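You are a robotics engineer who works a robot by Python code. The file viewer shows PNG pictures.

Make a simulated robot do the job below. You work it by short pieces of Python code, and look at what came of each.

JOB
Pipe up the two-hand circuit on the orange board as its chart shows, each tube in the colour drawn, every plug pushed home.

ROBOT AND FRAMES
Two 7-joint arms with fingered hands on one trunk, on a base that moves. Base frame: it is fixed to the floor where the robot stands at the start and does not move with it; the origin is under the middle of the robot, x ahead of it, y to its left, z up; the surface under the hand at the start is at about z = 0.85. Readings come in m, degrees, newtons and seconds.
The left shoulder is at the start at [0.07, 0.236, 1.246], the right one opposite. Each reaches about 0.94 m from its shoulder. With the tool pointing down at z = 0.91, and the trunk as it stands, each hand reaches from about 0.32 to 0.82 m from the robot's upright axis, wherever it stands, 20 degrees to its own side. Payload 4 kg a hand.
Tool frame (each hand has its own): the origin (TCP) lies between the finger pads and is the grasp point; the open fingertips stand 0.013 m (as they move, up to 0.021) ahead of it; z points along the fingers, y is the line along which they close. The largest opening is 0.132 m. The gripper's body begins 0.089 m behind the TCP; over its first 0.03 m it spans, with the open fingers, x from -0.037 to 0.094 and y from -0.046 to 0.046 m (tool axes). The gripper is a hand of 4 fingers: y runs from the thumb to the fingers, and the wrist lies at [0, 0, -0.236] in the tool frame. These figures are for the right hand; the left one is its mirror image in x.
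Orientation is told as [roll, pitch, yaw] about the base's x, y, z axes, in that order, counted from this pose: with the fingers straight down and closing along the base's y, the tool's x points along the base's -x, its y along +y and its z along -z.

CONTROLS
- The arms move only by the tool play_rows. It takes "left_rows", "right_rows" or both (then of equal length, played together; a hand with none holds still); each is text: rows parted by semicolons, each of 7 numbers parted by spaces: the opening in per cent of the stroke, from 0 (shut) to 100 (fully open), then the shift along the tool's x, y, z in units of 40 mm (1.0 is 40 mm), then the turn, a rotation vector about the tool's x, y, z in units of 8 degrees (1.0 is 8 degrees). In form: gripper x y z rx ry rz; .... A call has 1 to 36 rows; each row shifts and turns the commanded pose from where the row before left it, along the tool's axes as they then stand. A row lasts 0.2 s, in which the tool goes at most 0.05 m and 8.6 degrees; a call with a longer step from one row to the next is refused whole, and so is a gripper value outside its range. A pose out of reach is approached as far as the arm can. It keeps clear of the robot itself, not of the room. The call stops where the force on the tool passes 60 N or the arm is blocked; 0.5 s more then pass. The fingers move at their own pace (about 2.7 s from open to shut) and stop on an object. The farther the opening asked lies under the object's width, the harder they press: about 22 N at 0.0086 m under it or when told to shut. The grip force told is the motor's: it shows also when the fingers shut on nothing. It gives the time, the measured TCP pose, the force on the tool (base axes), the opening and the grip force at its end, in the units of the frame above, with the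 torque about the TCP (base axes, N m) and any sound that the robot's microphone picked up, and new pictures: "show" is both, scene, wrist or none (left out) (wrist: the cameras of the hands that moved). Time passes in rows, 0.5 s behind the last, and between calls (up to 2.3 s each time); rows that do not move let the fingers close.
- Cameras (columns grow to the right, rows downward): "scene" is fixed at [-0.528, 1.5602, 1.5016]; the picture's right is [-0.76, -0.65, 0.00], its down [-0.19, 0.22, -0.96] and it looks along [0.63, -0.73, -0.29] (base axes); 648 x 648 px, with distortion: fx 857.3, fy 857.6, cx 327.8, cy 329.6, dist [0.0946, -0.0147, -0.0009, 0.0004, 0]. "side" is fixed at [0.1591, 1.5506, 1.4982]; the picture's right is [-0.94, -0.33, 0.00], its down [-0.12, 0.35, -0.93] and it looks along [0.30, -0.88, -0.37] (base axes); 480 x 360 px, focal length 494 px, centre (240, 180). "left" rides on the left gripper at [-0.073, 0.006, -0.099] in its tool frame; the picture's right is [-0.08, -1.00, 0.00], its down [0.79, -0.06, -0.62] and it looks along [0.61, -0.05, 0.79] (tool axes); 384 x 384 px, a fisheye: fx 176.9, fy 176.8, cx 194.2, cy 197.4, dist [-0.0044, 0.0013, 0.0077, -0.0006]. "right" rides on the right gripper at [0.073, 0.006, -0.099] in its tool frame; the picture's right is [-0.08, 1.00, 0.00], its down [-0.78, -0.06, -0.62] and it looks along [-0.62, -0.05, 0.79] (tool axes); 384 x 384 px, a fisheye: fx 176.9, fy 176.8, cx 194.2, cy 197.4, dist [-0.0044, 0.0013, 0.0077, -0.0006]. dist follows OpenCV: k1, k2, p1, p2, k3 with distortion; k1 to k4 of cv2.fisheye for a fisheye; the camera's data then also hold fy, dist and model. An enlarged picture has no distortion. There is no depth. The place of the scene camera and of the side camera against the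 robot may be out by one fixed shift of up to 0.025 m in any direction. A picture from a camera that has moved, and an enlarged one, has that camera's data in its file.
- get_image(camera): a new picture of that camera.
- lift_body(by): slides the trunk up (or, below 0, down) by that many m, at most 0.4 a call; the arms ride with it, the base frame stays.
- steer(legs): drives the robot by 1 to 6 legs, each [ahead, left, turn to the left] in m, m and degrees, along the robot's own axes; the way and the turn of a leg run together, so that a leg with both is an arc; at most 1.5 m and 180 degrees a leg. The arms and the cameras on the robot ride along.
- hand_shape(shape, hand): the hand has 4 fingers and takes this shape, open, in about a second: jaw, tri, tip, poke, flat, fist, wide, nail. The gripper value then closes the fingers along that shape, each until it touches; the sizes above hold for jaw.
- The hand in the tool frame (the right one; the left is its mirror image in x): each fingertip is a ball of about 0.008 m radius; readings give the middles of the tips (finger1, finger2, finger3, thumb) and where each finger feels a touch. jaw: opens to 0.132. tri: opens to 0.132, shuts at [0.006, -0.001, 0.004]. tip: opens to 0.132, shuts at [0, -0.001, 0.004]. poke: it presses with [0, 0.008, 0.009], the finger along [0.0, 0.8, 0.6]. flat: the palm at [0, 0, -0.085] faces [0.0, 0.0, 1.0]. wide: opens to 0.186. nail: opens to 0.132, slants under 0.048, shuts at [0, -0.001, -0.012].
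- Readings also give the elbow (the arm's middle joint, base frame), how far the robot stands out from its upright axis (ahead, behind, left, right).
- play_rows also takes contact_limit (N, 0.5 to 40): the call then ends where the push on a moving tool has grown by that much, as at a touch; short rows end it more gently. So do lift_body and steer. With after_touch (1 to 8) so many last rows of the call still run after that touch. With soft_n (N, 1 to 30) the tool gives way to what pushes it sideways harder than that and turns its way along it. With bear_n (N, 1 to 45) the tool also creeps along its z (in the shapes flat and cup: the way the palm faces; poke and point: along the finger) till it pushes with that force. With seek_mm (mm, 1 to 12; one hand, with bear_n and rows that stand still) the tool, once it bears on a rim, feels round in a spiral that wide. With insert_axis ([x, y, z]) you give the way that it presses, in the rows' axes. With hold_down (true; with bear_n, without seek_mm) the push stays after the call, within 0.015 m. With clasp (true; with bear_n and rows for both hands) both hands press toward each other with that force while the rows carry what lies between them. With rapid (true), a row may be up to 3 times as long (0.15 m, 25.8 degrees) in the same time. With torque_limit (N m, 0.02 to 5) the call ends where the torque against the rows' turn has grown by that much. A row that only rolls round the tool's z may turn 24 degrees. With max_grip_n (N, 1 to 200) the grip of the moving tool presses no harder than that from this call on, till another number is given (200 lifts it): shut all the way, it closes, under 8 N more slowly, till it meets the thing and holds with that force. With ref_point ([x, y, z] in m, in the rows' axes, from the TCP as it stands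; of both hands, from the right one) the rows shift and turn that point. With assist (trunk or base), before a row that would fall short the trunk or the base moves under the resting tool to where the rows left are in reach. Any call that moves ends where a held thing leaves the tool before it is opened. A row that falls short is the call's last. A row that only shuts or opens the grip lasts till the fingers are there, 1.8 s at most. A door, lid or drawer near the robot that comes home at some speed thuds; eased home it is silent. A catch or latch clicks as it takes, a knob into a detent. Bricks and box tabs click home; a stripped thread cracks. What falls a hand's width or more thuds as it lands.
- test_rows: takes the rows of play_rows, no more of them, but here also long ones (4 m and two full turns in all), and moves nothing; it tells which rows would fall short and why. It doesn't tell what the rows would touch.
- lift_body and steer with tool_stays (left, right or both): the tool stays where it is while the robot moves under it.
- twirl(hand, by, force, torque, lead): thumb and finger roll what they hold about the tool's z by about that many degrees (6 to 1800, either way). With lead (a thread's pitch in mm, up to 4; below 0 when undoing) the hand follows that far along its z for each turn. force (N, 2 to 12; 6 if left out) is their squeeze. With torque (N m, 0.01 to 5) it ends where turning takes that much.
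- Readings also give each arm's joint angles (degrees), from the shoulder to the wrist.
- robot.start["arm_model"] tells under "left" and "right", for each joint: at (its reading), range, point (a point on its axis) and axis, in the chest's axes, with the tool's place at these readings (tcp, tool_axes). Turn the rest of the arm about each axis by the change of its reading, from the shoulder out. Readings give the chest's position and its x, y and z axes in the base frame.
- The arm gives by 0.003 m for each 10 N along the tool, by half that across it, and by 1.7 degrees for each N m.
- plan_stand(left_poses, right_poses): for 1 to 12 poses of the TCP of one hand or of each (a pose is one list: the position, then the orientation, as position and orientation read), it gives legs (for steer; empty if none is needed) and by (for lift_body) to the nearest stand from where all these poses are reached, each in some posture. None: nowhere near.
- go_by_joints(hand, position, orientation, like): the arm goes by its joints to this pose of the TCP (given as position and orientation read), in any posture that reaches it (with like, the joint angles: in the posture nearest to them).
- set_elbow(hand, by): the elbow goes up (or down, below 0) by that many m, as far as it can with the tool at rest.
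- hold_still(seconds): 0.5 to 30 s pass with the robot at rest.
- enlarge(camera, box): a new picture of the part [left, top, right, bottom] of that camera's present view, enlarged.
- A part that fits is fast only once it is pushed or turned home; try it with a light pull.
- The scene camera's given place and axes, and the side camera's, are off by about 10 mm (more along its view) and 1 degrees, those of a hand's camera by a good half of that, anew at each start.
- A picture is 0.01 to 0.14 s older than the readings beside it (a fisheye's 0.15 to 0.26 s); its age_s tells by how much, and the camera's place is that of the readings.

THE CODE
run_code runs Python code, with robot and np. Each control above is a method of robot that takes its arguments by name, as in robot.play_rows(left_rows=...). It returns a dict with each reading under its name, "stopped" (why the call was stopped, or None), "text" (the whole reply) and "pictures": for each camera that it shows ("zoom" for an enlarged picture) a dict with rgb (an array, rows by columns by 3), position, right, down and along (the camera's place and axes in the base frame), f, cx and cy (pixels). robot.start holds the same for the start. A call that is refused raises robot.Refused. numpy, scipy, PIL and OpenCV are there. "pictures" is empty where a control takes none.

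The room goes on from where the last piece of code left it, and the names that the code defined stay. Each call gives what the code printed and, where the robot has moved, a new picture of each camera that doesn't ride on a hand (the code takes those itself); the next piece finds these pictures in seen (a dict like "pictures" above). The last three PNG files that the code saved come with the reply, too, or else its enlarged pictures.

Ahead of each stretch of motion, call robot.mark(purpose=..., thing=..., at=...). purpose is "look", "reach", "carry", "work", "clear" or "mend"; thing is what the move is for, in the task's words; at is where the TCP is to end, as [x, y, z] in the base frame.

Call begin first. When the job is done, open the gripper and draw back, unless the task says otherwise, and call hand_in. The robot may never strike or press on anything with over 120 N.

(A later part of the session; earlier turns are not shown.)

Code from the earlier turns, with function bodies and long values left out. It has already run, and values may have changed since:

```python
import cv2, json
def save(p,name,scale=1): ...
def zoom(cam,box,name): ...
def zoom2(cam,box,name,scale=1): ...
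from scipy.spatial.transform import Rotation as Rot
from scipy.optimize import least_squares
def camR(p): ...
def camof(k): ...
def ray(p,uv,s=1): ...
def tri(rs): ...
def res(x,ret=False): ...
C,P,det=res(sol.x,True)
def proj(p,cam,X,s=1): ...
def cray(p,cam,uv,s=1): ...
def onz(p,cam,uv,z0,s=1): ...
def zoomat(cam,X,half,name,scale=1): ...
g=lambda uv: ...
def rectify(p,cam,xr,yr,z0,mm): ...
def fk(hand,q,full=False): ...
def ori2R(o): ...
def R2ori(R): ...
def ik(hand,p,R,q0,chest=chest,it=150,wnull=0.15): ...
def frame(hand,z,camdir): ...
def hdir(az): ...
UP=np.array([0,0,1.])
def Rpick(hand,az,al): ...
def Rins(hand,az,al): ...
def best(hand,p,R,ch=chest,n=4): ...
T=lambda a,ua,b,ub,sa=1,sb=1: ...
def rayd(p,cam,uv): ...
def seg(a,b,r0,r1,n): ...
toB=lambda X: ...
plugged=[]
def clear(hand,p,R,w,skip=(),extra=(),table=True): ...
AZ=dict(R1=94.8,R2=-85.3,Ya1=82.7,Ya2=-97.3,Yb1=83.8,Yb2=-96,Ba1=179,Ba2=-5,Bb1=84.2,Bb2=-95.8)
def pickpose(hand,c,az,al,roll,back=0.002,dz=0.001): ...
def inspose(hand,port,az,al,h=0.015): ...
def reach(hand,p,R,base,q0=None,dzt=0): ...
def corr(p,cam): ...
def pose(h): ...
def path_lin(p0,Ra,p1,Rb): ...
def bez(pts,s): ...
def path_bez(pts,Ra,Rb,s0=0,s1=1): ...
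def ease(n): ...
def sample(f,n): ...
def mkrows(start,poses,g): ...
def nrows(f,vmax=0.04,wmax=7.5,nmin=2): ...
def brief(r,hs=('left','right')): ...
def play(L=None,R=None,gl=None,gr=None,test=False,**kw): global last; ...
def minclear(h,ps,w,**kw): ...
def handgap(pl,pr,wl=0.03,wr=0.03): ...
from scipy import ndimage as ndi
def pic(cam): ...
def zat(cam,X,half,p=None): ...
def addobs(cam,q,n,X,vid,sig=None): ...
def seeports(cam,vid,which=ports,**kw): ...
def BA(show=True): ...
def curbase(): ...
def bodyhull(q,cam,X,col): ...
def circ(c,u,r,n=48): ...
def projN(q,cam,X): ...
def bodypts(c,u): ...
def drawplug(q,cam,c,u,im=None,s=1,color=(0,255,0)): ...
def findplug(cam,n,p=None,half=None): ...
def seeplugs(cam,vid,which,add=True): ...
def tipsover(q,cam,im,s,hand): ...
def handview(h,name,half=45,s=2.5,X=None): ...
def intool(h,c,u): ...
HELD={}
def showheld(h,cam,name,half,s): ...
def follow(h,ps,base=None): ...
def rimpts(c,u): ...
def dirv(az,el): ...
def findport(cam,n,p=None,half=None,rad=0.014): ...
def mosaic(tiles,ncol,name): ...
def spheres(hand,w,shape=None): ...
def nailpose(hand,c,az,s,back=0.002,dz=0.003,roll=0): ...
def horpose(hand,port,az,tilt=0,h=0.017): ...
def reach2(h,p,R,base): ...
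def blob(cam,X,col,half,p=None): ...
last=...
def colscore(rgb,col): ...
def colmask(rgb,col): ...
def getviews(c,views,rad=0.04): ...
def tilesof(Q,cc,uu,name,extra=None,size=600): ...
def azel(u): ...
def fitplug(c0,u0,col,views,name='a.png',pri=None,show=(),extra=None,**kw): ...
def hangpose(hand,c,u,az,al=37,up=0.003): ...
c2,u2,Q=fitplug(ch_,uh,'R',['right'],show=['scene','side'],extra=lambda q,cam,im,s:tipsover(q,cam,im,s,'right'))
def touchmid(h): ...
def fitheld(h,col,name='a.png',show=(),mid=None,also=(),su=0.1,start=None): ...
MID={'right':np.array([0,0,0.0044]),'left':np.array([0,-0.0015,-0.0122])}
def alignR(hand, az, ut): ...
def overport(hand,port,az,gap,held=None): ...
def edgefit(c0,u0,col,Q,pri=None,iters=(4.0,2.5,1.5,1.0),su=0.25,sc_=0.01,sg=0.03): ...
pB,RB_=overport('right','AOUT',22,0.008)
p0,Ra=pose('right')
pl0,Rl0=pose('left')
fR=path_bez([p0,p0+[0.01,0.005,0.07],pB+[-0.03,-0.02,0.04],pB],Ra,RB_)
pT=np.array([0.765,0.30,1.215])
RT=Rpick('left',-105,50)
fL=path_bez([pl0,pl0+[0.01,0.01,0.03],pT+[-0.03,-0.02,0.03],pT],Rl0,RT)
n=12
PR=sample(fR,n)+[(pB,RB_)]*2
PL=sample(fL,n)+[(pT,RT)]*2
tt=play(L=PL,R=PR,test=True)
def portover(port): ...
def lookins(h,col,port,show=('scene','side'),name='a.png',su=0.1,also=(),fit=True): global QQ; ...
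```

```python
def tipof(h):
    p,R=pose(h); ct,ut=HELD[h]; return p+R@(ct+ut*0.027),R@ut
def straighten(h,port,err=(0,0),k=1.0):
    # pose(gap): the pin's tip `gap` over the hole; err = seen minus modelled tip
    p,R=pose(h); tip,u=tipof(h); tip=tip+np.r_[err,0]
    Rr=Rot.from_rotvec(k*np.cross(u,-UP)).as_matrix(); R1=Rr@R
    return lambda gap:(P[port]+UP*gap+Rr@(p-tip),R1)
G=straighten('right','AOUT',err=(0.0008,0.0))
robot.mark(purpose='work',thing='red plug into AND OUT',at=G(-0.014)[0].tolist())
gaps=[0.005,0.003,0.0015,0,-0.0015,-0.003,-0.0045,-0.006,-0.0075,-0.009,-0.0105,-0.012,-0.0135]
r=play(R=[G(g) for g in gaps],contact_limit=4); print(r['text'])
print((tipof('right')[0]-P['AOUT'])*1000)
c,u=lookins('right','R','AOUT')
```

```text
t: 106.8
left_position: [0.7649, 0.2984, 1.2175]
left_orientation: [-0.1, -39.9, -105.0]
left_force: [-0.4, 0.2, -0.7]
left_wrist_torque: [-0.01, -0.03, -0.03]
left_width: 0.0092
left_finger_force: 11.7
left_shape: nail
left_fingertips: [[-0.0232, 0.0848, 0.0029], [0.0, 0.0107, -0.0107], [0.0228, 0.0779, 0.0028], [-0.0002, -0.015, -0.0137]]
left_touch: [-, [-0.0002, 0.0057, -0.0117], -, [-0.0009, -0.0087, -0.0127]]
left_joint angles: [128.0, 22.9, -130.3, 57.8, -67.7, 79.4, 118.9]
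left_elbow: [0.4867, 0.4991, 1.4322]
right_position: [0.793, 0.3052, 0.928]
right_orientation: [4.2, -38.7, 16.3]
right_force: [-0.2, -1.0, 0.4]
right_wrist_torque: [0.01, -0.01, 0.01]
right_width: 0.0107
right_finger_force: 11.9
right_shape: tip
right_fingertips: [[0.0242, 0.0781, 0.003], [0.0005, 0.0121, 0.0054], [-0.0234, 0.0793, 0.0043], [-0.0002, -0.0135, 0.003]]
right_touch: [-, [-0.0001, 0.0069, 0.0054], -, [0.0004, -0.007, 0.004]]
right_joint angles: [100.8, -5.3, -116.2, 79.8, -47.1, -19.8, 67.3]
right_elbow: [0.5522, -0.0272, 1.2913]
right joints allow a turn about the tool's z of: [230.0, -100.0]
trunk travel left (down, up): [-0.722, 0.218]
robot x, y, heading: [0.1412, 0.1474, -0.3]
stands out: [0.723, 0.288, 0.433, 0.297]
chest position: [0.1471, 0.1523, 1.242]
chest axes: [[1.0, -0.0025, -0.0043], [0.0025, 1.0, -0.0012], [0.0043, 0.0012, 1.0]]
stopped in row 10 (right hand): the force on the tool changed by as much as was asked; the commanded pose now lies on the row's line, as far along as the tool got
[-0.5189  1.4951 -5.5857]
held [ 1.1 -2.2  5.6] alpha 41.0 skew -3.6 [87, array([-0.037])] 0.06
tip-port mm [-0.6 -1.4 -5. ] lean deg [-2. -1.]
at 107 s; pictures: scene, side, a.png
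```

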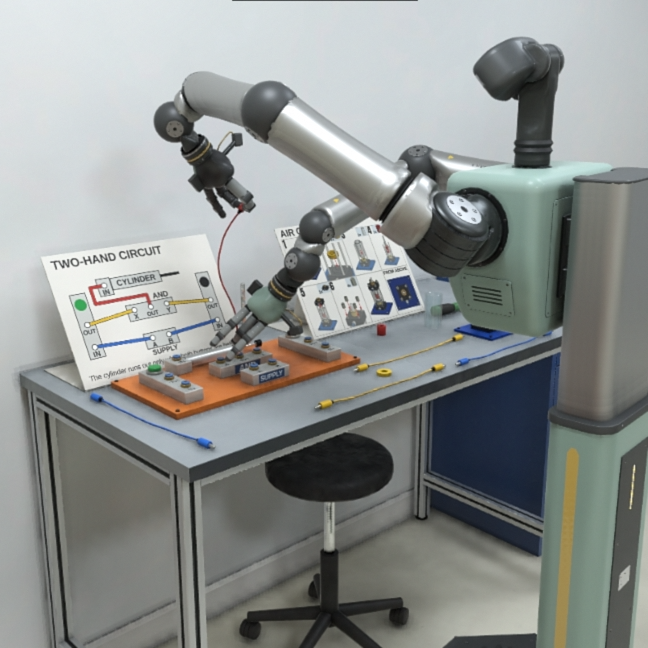

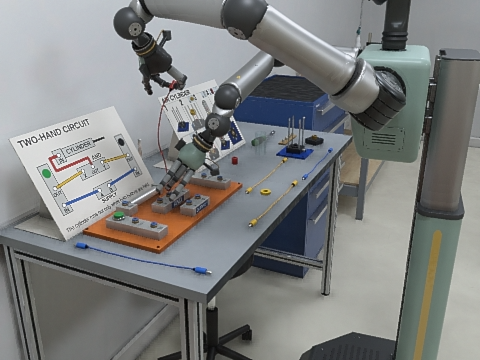

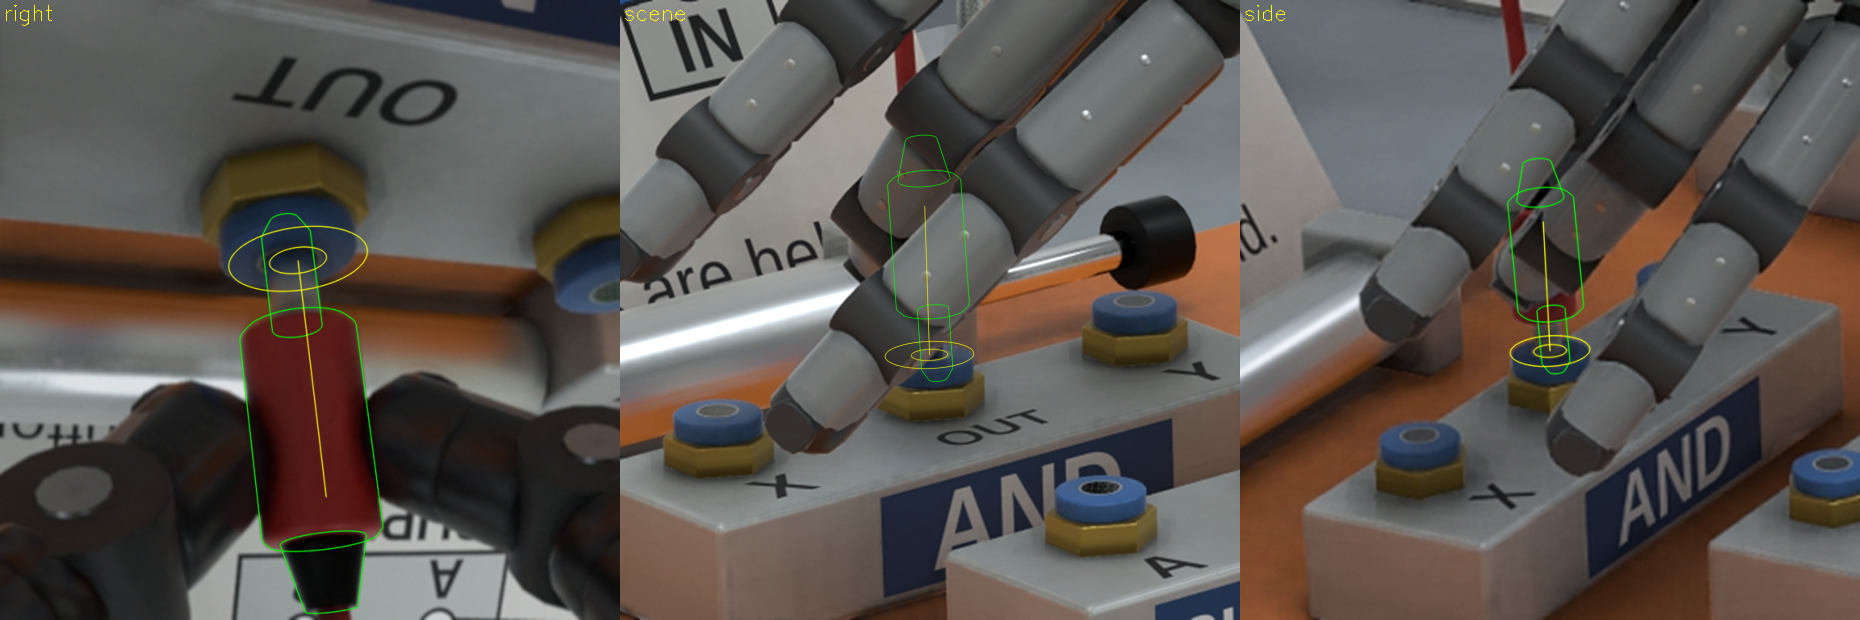

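```python
def sounds(r): return [l for l in r['text'].split('\n') if any(w in l.lower() for w in ('sound','click','heard','microphone','stopped','thud'))]
p0,Ra=pose('right'); lat=np.array([0.0,-0.0006,0])
r=play(R=[(p0+lat,Ra)]*1,max_grip_n=22); print(r['right_finger_force'],r['right_width'],r['right_force'])
for k in range(3):
    p0,Ra=pose('right')
    r=play(R=[(p0-UP*0.0012*i,Ra) for i in (1,2,3)],contact_limit=18)
    print(((tipof('right')[0]-P['AOUT'])*1000).round(1),r['right_force'],r['right_finger_force'],r['right_width'],r.get('right_touch'),sounds(r))
    if r['stopped'] or r['right_force'][2]>16: break
c,u=lookins('right','R','AOUT')
```

```text
21.8 0.0103 [-1.0, 0.5, -0.1]
[-1.8 -3.3 -7.1] [0.1, -0.1, 3.2] 22.5 0.0103 [None, [-0.0002, 0.0072, 0.0044], None, [0.0001, -0.0069, 0.0026]] []
[-1.4 -3.3 -7.7] [-1.6, 0.3, 6.4] 22.1 0.0104 [None, [-0.0006, 0.0078, 0.0041], None, [0.0003, -0.0073, 0.0033]] []
[ -1.3  -3.3 -11.1] [-0.5, -0.4, 8.6] 21.5 0.0106 [None, [-0.0002, 0.0074, 0.0031], None, [-0.0004, -0.0066, 0.0033]] []
held [0.1 0.5 4.5] alpha 46.2 skew -3.8 [82, array([-0.041])] 0.06
tip-port mm [-4.4 -1.8 -9.3] lean deg [-6.6 -2.7]
at 111 s; pictures: scene, side, a.png
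```

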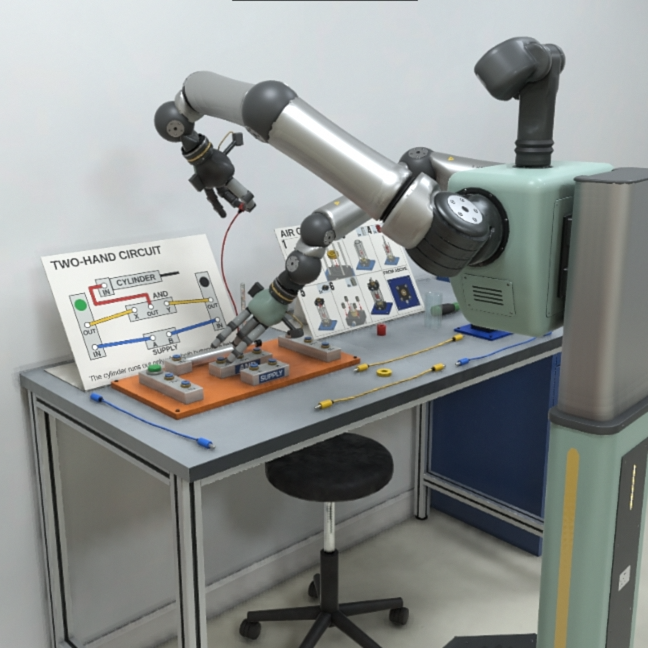

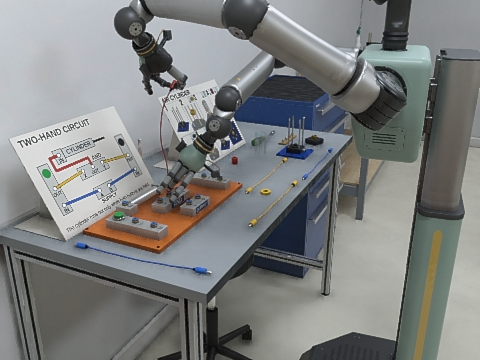

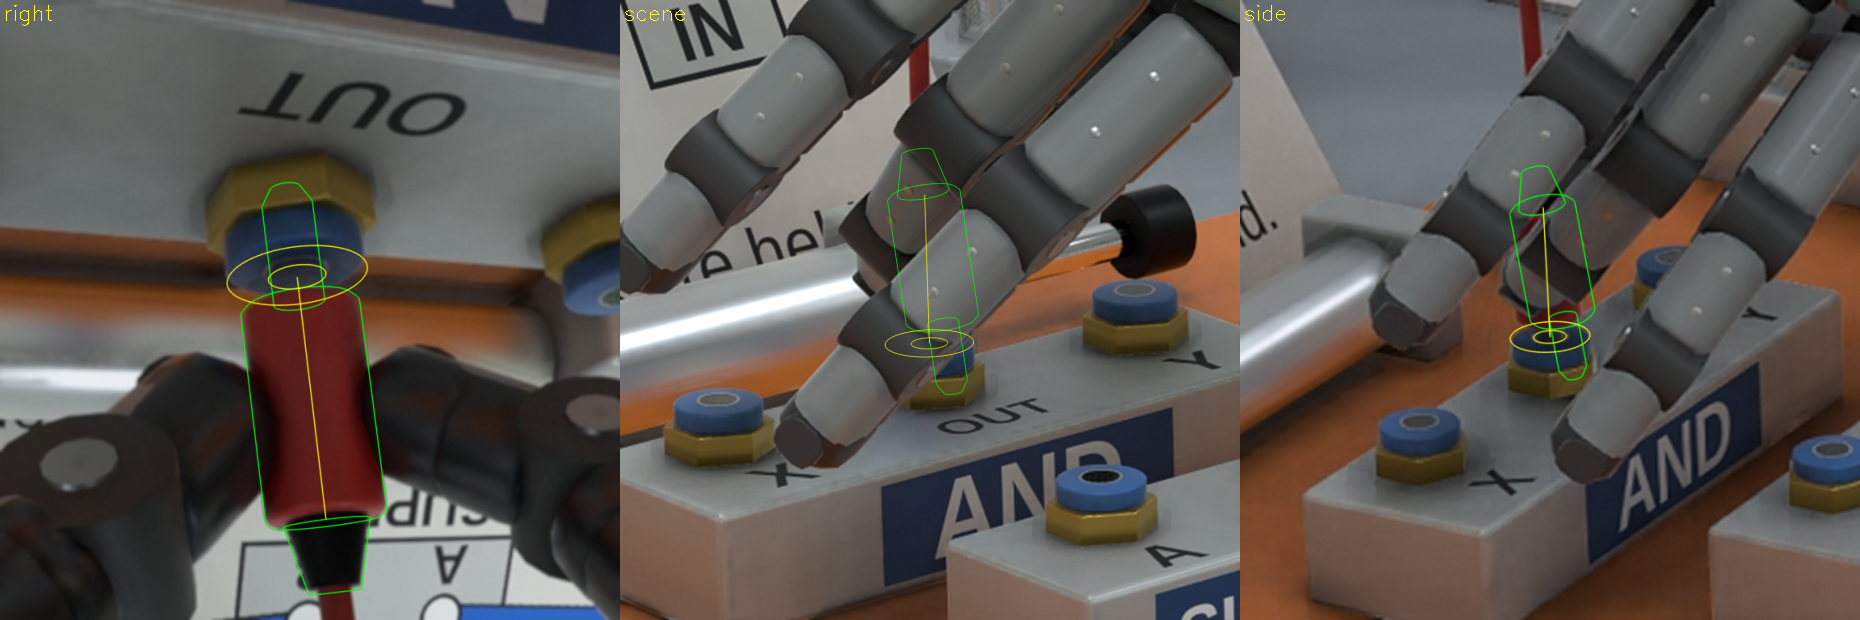

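```python
HELD['right']=(np.array([0.0012,0.0,0.0058]),np.array([0.63,-0.055,0.775])/np.linalg.norm([0.63,-0.055,0.775]))
for k in range(3):
    p0,Ra=pose('right')
    r=play(R=[(p0-UP*0.0012*i,Ra) for i in (1,2,3)],contact_limit=14)
    print(((tipof('right')[0]-P['AOUT'])*1000).round(1),r['right_position'],r['right_force'],r['right_finger_force'],r['right_width'],r.get('right_touch'),sounds(r))
    if r['stopped'] or r['right_force'][2]>16 or sounds(r): break
c,u=lookins('right','R','AOUT',fit=False)
q=zat('right',P['AOUT']+UP*0.004,25); save(q,'b.png',2.2)
```

```text
[ -0.8   0.1 -15. ] [0.7926, 0.3041, 0.9181] [-1.7, 0.0, 10.4] 22.1 0.0107 [None, [-0.0004, 0.007, 0.0045], None, [-0.0008, -0.0062, 0.0026]] ['heard: snap']
tip-port mm [ -0.8   0.1 -15. ] lean deg [-0.1  0.2]
at 112 s; pictures: scene, side, a.png, b.png
```

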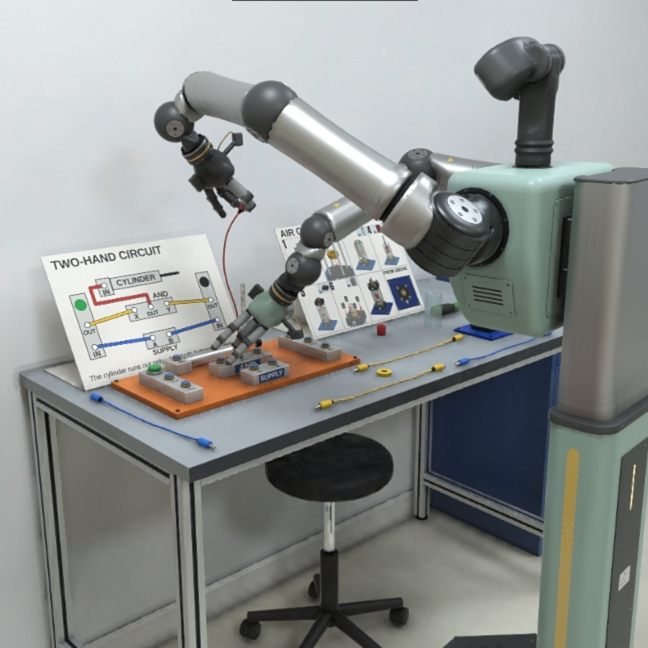

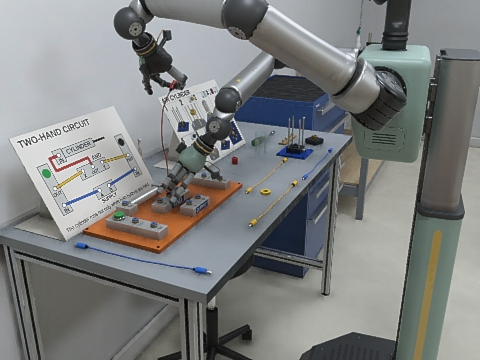

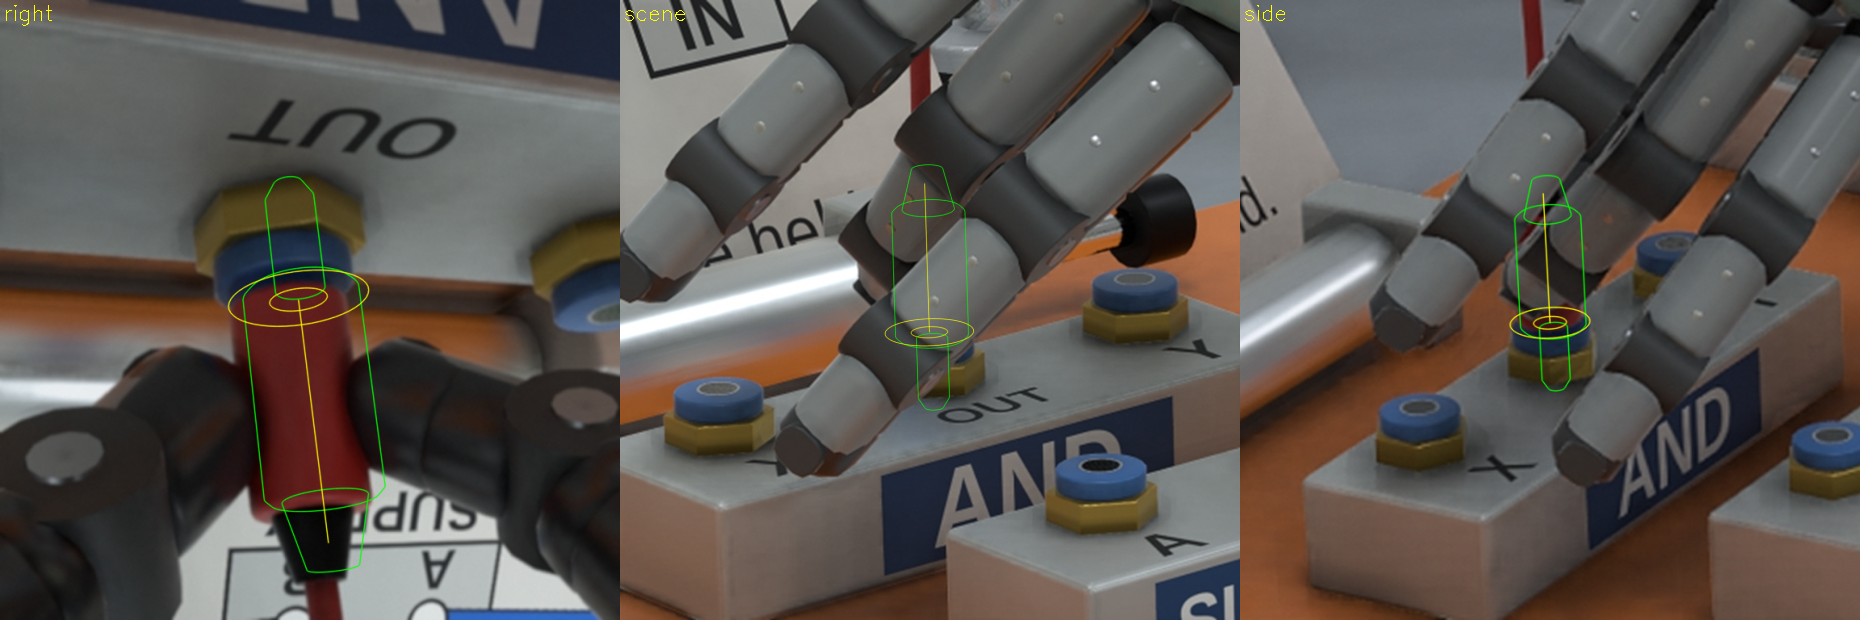

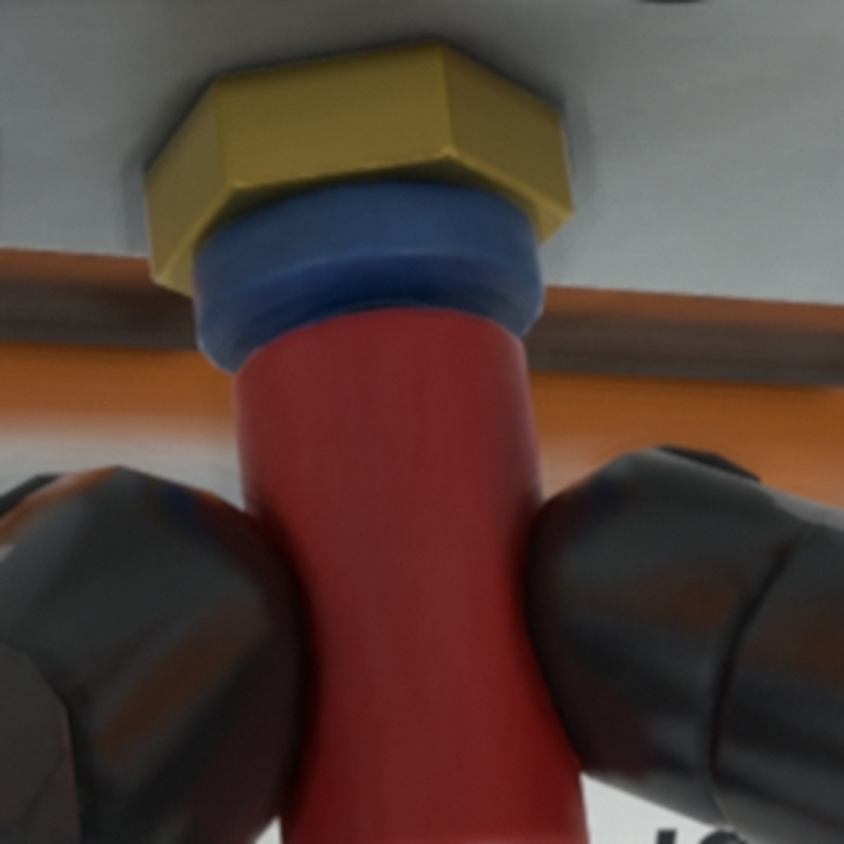

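```python
p0,Ra=pose('right')
r=play(R=[(p0-UP*0.001*i,Ra) for i in (1,2,3)],contact_limit=8); print(r['right_position'],r['right_force'],sounds(r))
q=zat('right',P['AOUT']+UP*0.004,25); save(q,'a.png',2.2)
p0,Ra=pose('right'); f0=r['right_force'][2]
r=play(R=[(p0+UP*0.001*i,Ra) for i in (1.5,3,4)]+[(p0+UP*0.004,Ra)]); print(r['right_position'],r['right_force'],r.get('right_mean force'),sounds(r))
q=zat('right',P['AOUT']+UP*0.004,25); save(q,'b.png',2.2)
```

```text
[0.7932, 0.3029, 0.9183] [-1.0, -1.6, 11.8] []
[0.793, 0.3028, 0.9186] [0.6, -1.1, 6.2] None []
at 114 s; pictures: scene, side, a.png, b.png
```

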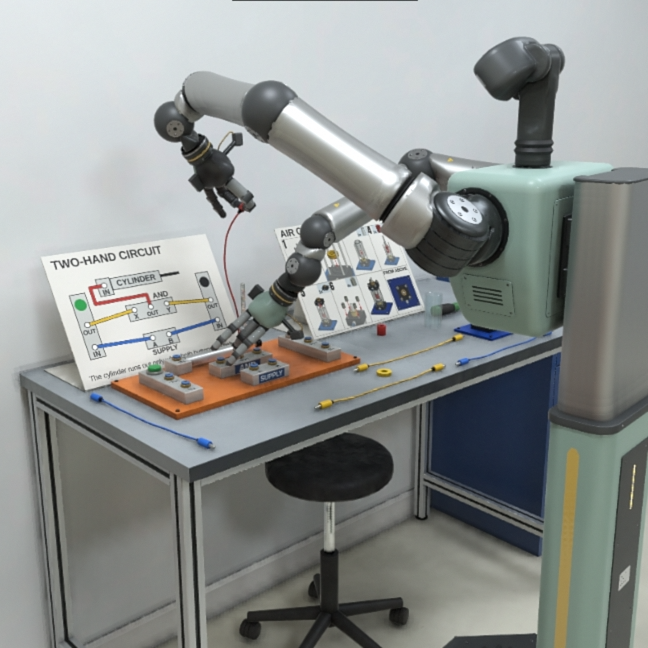

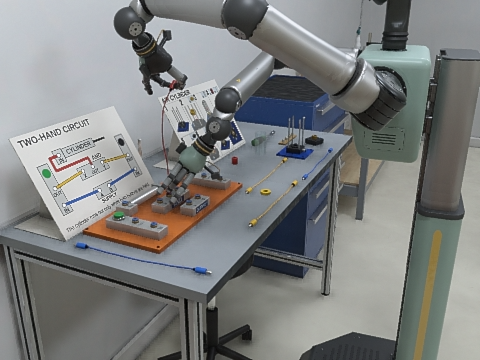

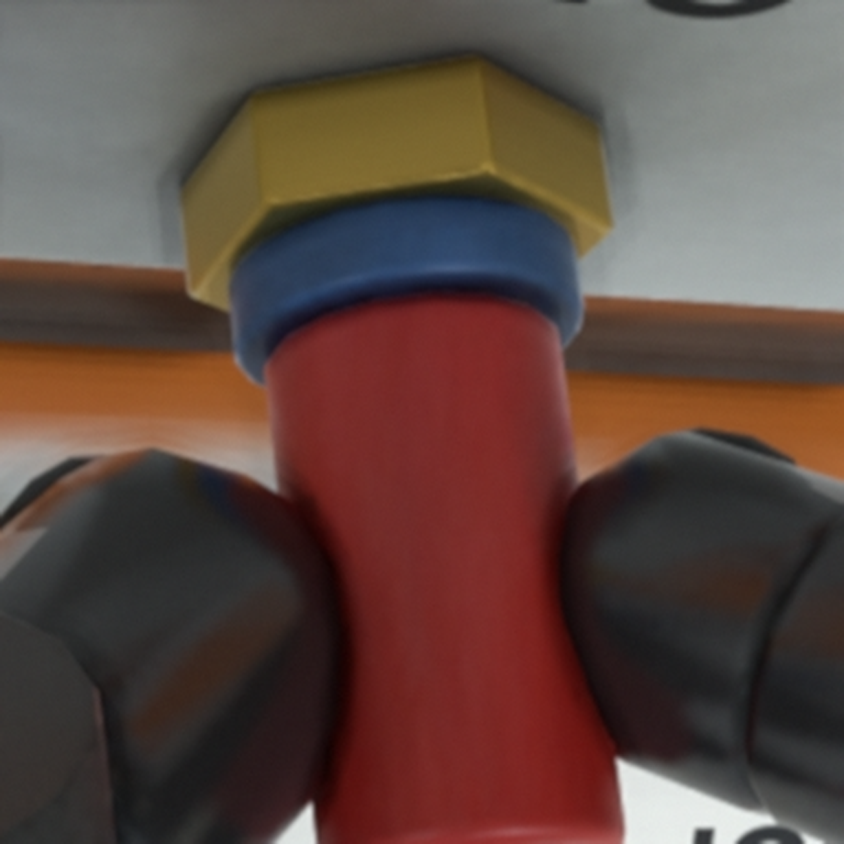

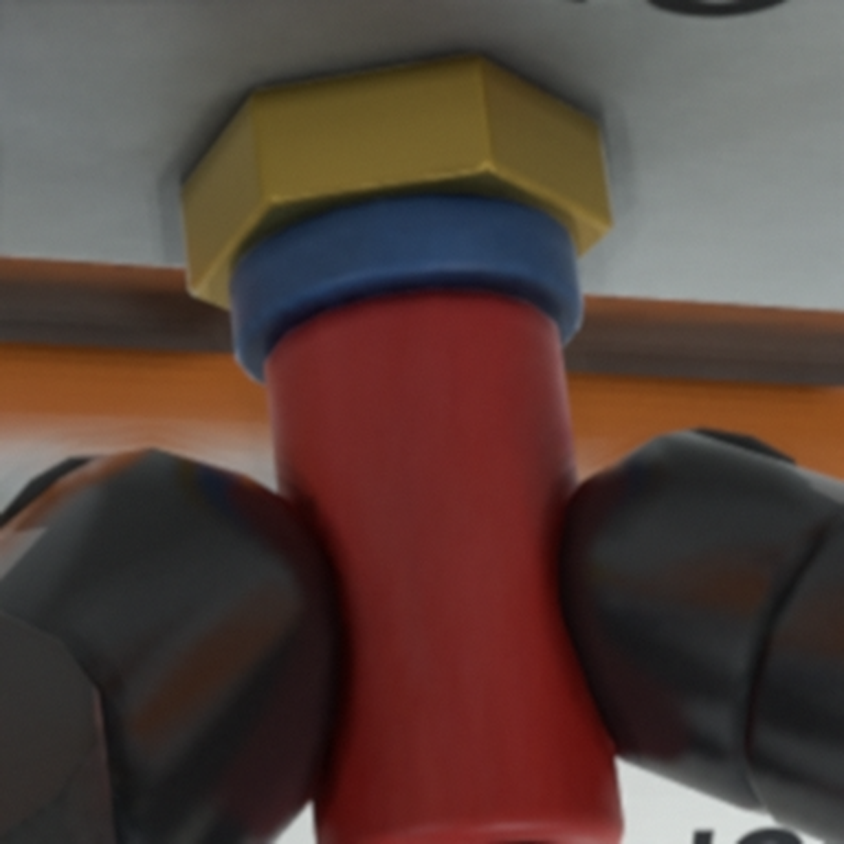

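```python
p0,Ra=pose('right')
r=play(R=[(p0+UP*0.001*i,Ra) for i in (2.5,4.5,6)]+[(p0+UP*0.006,Ra)]); print(r['right_position'],r['right_force'],sounds(r))
q=zat('right',P['AOUT']+UP*0.004,25); save(q,'a.png',2.2)
HELD['left']=(np.array([-0.002,-0.0015,-0.0122]),np.array([-0.985,0,-0.17]))
c,u,Q=fitheld('left','R',name='b.png',show=['scene','side'],su=0.3)
```

```text
[0.7916, 0.3044, 0.9187] [0.6, 1.1, -5.6] []
plug [0.765  0.3052 1.2279] az -103.0 el 43.8 [71, array([0.022])] med 0.04
held left [ -2.1  -1.9 -12.3] [-0.997  0.024 -0.069] alpha 93.9 skew 1.4
at 114 s; pictures: scene, side, a.png, b.png
```

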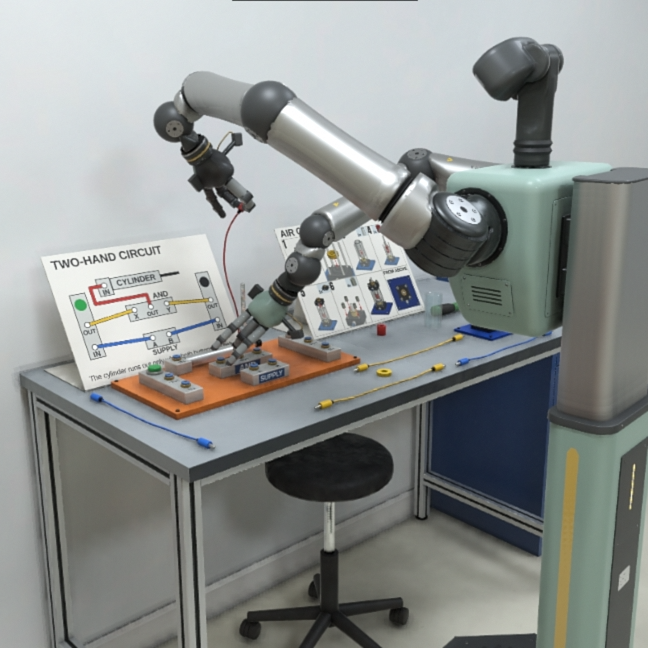

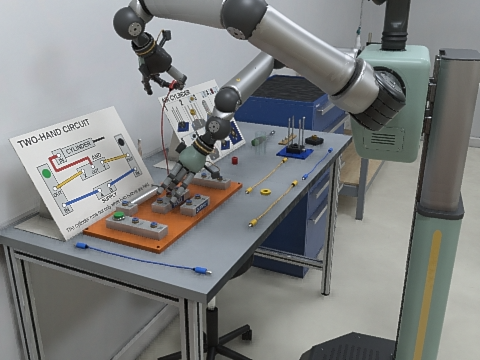

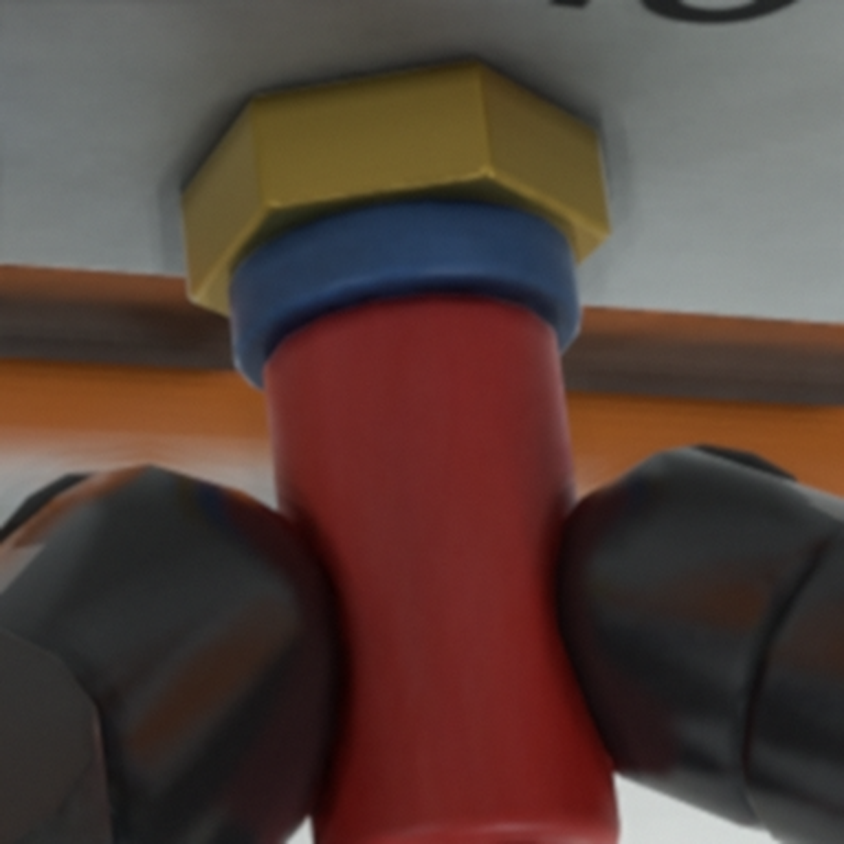

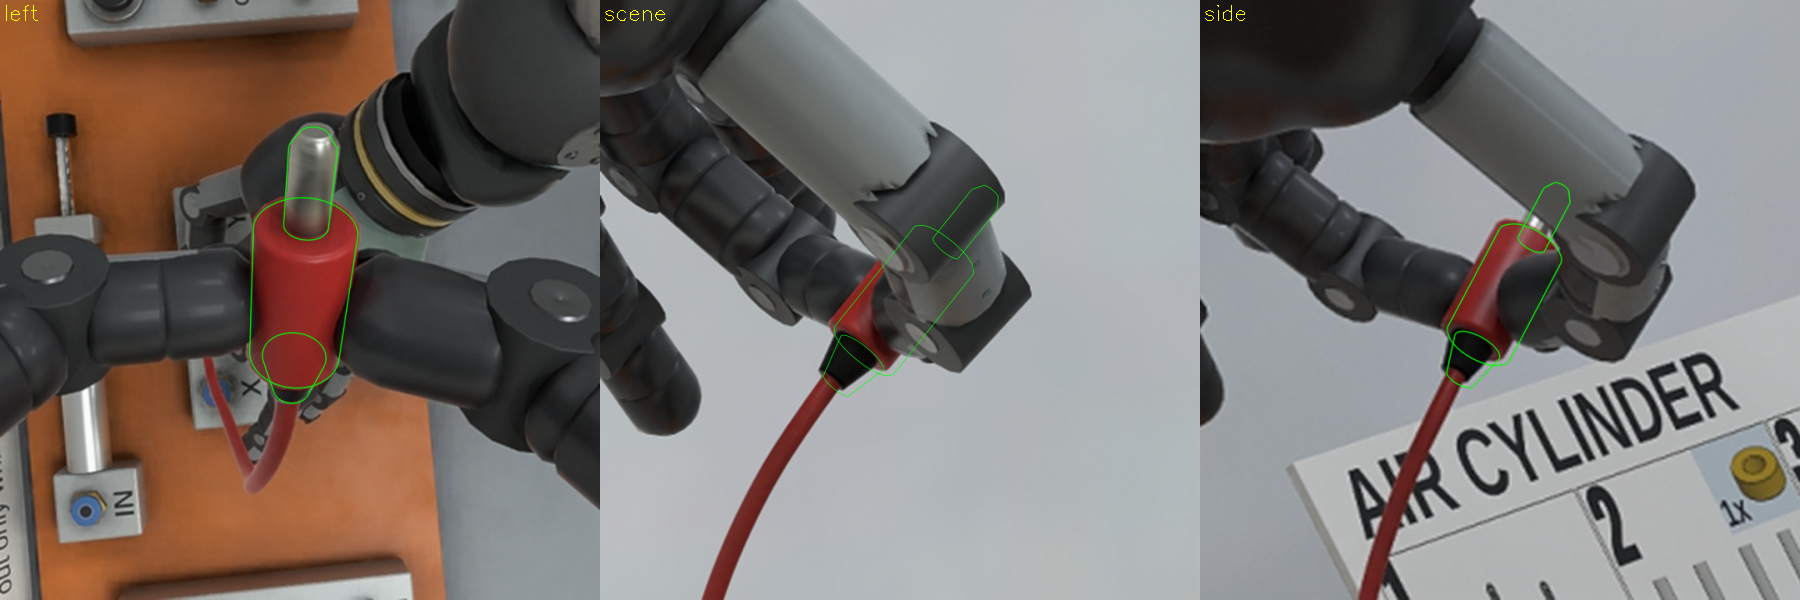

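```python
plugged.append('AOUT')
SH={'left':'nail','right':'tip'}
def heldfor(hand,al,s=1,lever=0.002,mid=None):
    sx=s*(1 if hand=='right' else -1); ut=np.array([sx*np.sin(np.radians(al)),0,np.cos(np.radians(al))]); return ((MID[hand] if mid is None else mid)+ut*lever,ut)
for az in (-85,-92,-100):
    p,R=overport('left','CYL',az,-0.014,heldfor('left',40)); print(az,clear('left',p,R,0.011,skip=['CYL'],table=False),clear('left',p+hdir(az)*0.03,R,0.011,skip=['CYL'],table=False))
for n,azs in (('X',(-10,-4,50,60,70,80)),('A',(0,20,40,60))):
  for az in azs:
    p,R=overport('right',n,az,-0.014,heldfor('right',37)); print(n,az,clear('right',p,R,0.011,skip=[n],table=False),clear('right',p,R,0.022,skip=[n],table=False)[0])
need={'CYL':('left',)+overport('left','CYL',-92,-0.014,heldfor('left',40)),'pYa1':('left',)+nailpose('left',P['Ya1'],AZ['Ya1'],-1),'pBa1':('left',)+nailpose('left',P['Ba1'],AZ['Ba1'],-1),
'X-6':('right',)+overport('right','X',-6,-0.014,heldfor('right',37)),'X70':('right',)+overport('right','X',70,-0.014,heldfor('right',37)),'A':('right',)+overport('right','A',30,-0.014,heldfor('right',37)),
'GO':('left',)+horpose('left','G_OUT',-56),'GI':('left',)+horpose('left','G_IN',-35),'grab':('right',np.array([0.62,0.33,0.915]),Rins('right',35,37)),'hangL':('left',np.array([0.62,0.42,1.17]),Rpick('left',-90,45))}
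print(' '*18,*['%5s'%k for k in need])
for base in [(0.20,0.30,0),(0.17,0.28,-10),(0.16,0.3,-15),(0.18,0.24,-10),(0.16,0.24,-15),(0.2,0.2,-6)]:
    print('%-18s'%(base,),*['%5d'%reach2(h,p,R,base)[0] for h,p,R in need.values()])
```

```text
-85 [(np.float64(12.4), 'X', 'idle2'), (np.float64(15.4), 'CYLb', 'tip'), (np.float64(17.4), 'green', 'cam')] [(np.float64(-6.8), 'AND', 'idle2'), (np.float64(4.7), 'X', 'idle2'), (np.float64(13.8), 'green', 'cam')]
-92 [(np.float64(15.4), 'CYLb', 'tip'), (np.float64(16.7), 'X', 'idle2'), (np.float64(18.4), 'board', 'idle2')] [(np.float64(2.1), 'AND', 'idle2'), (np.float64(10.3), 'X', 'idle2'), (np.float64(15.1), 'green', 'cam')]
-100 [(np.float64(15.4), 'CYLb', 'tip'), (np.float64(18.4), 'board', 'idle2'), (np.float64(21.8), 'G', 'idle')] [(np.float64(10.3), 'X', 'idle2'), (np.float64(13.1), 'AND', 'idle2'), (np.float64(15.4), 'CYLb', 'tip')]
X -10 [(np.float64(7.3), 'plugAOUT', 'act'), (np.float64(19.3), 'AND', 'tip'), (np.float64(20.1), 'G', 'idle')] (np.float64(4.4), 'plugAOUT', 'act')
X -4 [(np.float64(3.8), 'plugAOUT', 'act'), (np.float64(19.3), 'AND', 'tip'), (np.float64(21.4), 'G', 'idle')] (np.float64(0.5), 'plugAOUT', 'act')
X 50 [(np.float64(0.3), 'plugAOUT', 'act'), (np.float64(19.3), 'AND', 'tip'), (np.float64(24.5), 'A', 'idle2')] (np.float64(2.0), 'plugAOUT', 'act')
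X 60 [(np.float64(7.2), 'plugAOUT', 'act'), (np.float64(13.8), 'SUP', 'idle2'), (np.float64(13.9), 'A', 'idle2')] (np.float64(9.5), 'plugAOUT', 'act')
X 70 [(np.float64(6.4), 'SUP', 'idle2'), (np.float64(6.6), 'A', 'idle2'), (np.float64(14.3), 'plugAOUT', 'act')] (np.float64(14.9), 'A', 'idle')
X 80 [(np.float64(-4.8), 'A', 'idle2'), (np.float64(6.1), 'SUP', 'idle2'), (np.float64(19.3), 'AND', 'tip')] (np.float64(6.8), 'A', 'idle')
A 0 [(np.float64(19.3), 'SUP', 'tip'), (np.float64(22.9), 'B', 'tip'), (np.float64(32.1), 'board', 'idle2')] (np.float64(18.4), 'B', 'tip')
A 20 [(np.float64(19.3), 'SUP', 'tip'), (np.float64(22.1), 'B', 'act'), (np.float64(32.3), 'board', 'idle2')] (np.float64(19.3), 'SUP', 'tip')
A 40 [(np.float64(19.3), 'SUP', 'tip'), (np.float64(23.3), 'B', 'act'), (np.float64(37.6), 'board', 'idle2')] (np.float64(19.3), 'SUP', 'tip')
A 60 [(np.float64(19.3), 'SUP', 'tip'), (np.float64(27.1), 'B', 'act'), (np.float64(39.6), 'plugAOUT', 'act')] (np.float64(19.3), 'SUP', 'tip')
                     CYL  pYa1  pBa1   X-6   X70     A    GO    GI  grab hangL
(0.2, 0.3, 0)         30     8     9    15    38    22    45    32    11     4
(0.17, 0.28, -10)     35     6     7     7    27    26    48    33    23     9
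(0.16, 0.3, -15)      34     8     8     5    20    28    49    31    26     6
(0.18, 0.24, -10)     33     3    11     2    23    24    47    34    21     8
(0.16, 0.24, -15)     31     1    16   -47    11    19    47    31    22    15
(0.2, 0.2, -6)        32    -7    13     1    25    20    46    36    18     5
at 114 s; pictures: none, as the robot has not moved
```

```python
p0,Ra=pose('right'); pw=np.array([0.64,0.11,0.975]); Rw=Rins('right',42,32)
robot.mark(purpose='clear',thing='red plug in AND OUT',at=pw.tolist())
p1=p0-UP*0.003
f=path_bez([p1,p1-Ra[:,2]*0.07,pw+[0.03,0.06,0.03],pw],Ra,Rw,0.15,1)
PR=[(p1,Ra)]*2+sample(f,11)
tt=play(R=PR,gr=23,test=True); print(tt,minclear('right',PR[3:],0.03,skip=['AOUT','plugAOUT']))
if 'short' not in tt:
    r=play(R=PR,gr=23); brief(r,['right']); print(sounds(r))
    robot.mark(purpose='carry',thing='red tube to CYLINDER IN (step to the left stand)',at=list(last['left_position']))
    last=robot.steer(legs=[[0.017,0.135,-10]],tool_stays='both'); brief(last); print(last['robot x, y, heading'],sounds(last))
    q=zat('scene',P['AOUT']+UP*0.01,35); save(q,'a.png',1.2)
```

```text
every row is in reach
right fingertips at the last pose, as now bent (base frame): [[0.575, 0.154, 0.961], [0.634, 0.12, 0.972], [0.604, 0.18, 0.986], [0.651, 0.1, 0.973]] (np.float64(21.8), 'Y', 'tip', 0)
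stopped: None t 117.5 {}
right ('position', [0.6401, 0.1081, 0.9763]) ('orientation', [0.2, -32.3, 41.7]) ('force', [-0.6, 0.4, -0.1]) ('width', 0.0306) ('finger_force', 0.1) ('joint angles', [114.6, 35.5, -118.4, 129.4, -45.1, -17.2, 46.4])
[]
stopped: None t 121.3 {}
left ('position', [0.7638, 0.2982, 1.218]) ('orientation', [-0.5, -39.8, -104.9]) ('force', [0.0, 0.4, -0.1]) ('width', 0.0092) ('finger_force', 11.6) ('joint angles', [121.8, 38.9, -101.7, 80.1, -70.9, 53.2, 142.1])
right ('position', [0.6397, 0.1078, 0.9759]) ('orientation', [0.2, -32.1, 41.8]) ('force', [-0.1, -0.2, 0.2]) ('width', 0.0306) ('finger_force', 0.0) ('joint angles', [116.5, 47.9, -122.0, 130.3, -41.1, -8.6, 25.9])
[0.1727, 0.2843, -9.8] []
at 121 s; pictures: scene, side, a.png
```

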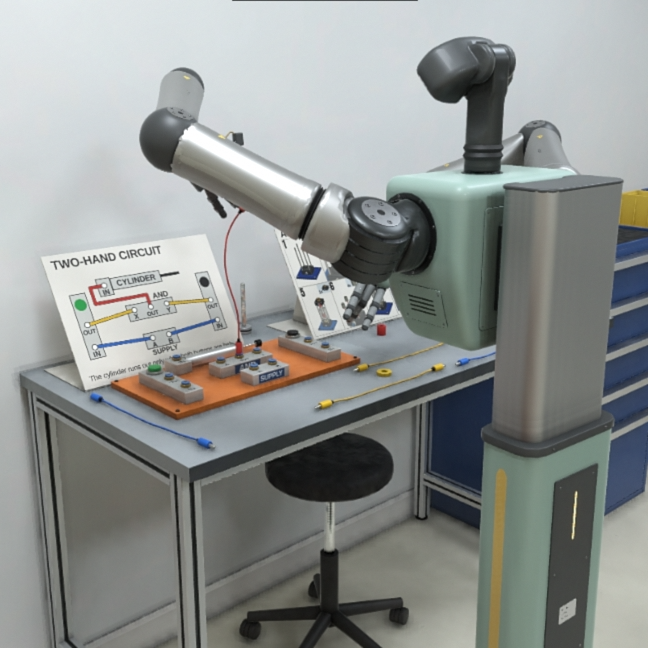

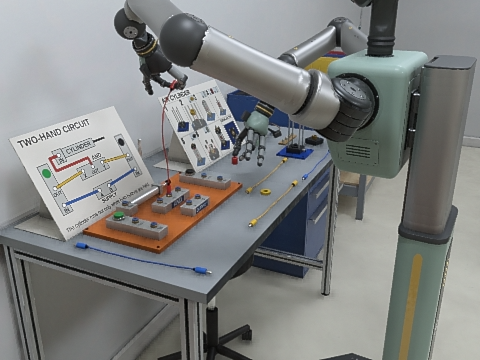

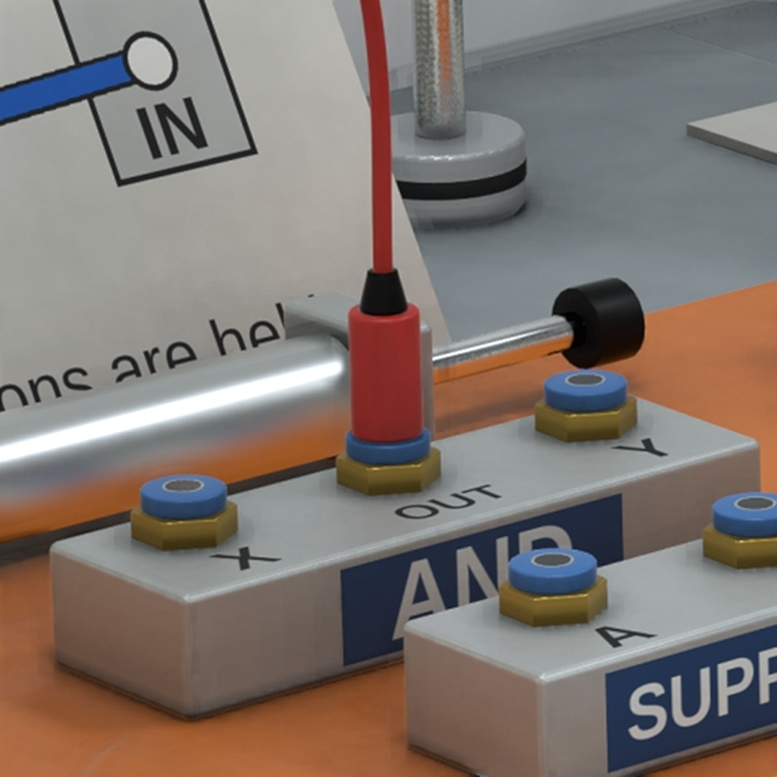

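```python
AZC=-98; Rf=Rins('left',AZC,40); fdir=hdir(AZC)
ct,ut=HELD['left']; u=Rf@ut; beta=np.degrees(np.arccos(-u[2])); print(beta,u)
tip_t=ct+ut*0.027
tipstart=P['CYL']+fdir*0.012+UP*0.012; pf=tipstart-Rf@tip_t
p0,Ra=pose('left')
Rz180=Rot.from_rotvec([0,0,np.pi]).as_matrix()
best_=None
for sg in (1,-1):
    Rm=Ra@Rot.from_rotvec([0,0,sg*np.pi/2]).as_matrix(); print(sg,'camera dir mid',-Rm[:,0])
    if (-Rm[:,0])[0]<0: SG=sg
rest=Rot.from_matrix((Rf@Rz180)@Ra.T).as_rotvec()
def fL(s):
    k=np.clip(s/0.78,0,1); k=0.8*k+0.2*k*k*(3-2*k)
    R=Rot.from_rotvec(rest*k).as_matrix()@Ra@Rot.from_rotvec([0,0,SG*np.pi*k]).as_matrix()
    return bez([p0,[0.80,0.35,1.19],[0.86,0.40,1.17],[0.875,0.40,1.13],pf+[0,0.01,0.12],pf],s),R
n=33; ss=np.linspace(0,1,n+1); ss=np.interp(ss,[0,0.06,0.9,0.95,1],[0,0.04,0.945,0.985,1]); PL=[fL(s) for s in ss[1:]]+[fL(1)]*2
print(max(np.degrees(Rot.from_matrix(a[1].T@b[1]).magnitude()) for a,b in zip(PL[:-1],PL[1:])),max(np.linalg.norm(a[0]-b[0]) for a,b in zip(PL[:-1],PL[1:])))
print([round(float(np.linalg.norm(p+R@MID['left']-P['AOUT']-UP*0.034)),3) for p,R in PL[::3]],[round(p[2],2) for p,R in PL[::3]])
print(minclear('left',PL,0.011),follow('left',PL))
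tt=play(L=PL,test=True); print(tt)
```

```text
53.960378486865245 [ 0.0882  0.8038 -0.5883]
1 camera dir mid [-0.9649  0.2625  0.0067]
-1 camera dir mid [ 0.9649 -0.2625 -0.0067]
8.045151278106635 0.017723897745482935
[0.291, 0.279, 0.269, 0.26, 0.249, 0.234, 0.214, 0.187, 0.157, 0.126, 0.11, 0.109] [np.float64(1.22), np.float64(1.2), np.float64(1.19), np.float64(1.18), np.float64(1.16), np.float64(1.13), np.float64(1.11), np.float64(1.07), np.float64(1.03), np.float64(0.98), np.float64(0.93), np.float64(0.92)]
(np.float64(11.7), 'AND', 'idle2', 32) ([14, 14, 15, 16, 17, 17, 18, 18, 18, 18, 19, 19, 19, 19, 20, 20, 20, 20, 20, 21, 21, 21, 21, 22, 22, 23, 23, 24, 24, 25, 25, 25, 25, 25, 25], array([  89.,   31., -106.,   48.,  -58.,   47.,  -61.]))
every row is in reach
left fingertips at the last pose, as now bent (base frame): [[0.799, 0.392, 0.905], [0.871, 0.372, 0.929], [0.801, 0.355, 0.932], [0.897, 0.37, 0.93]]
at 121 s; pictures: scene, side
```

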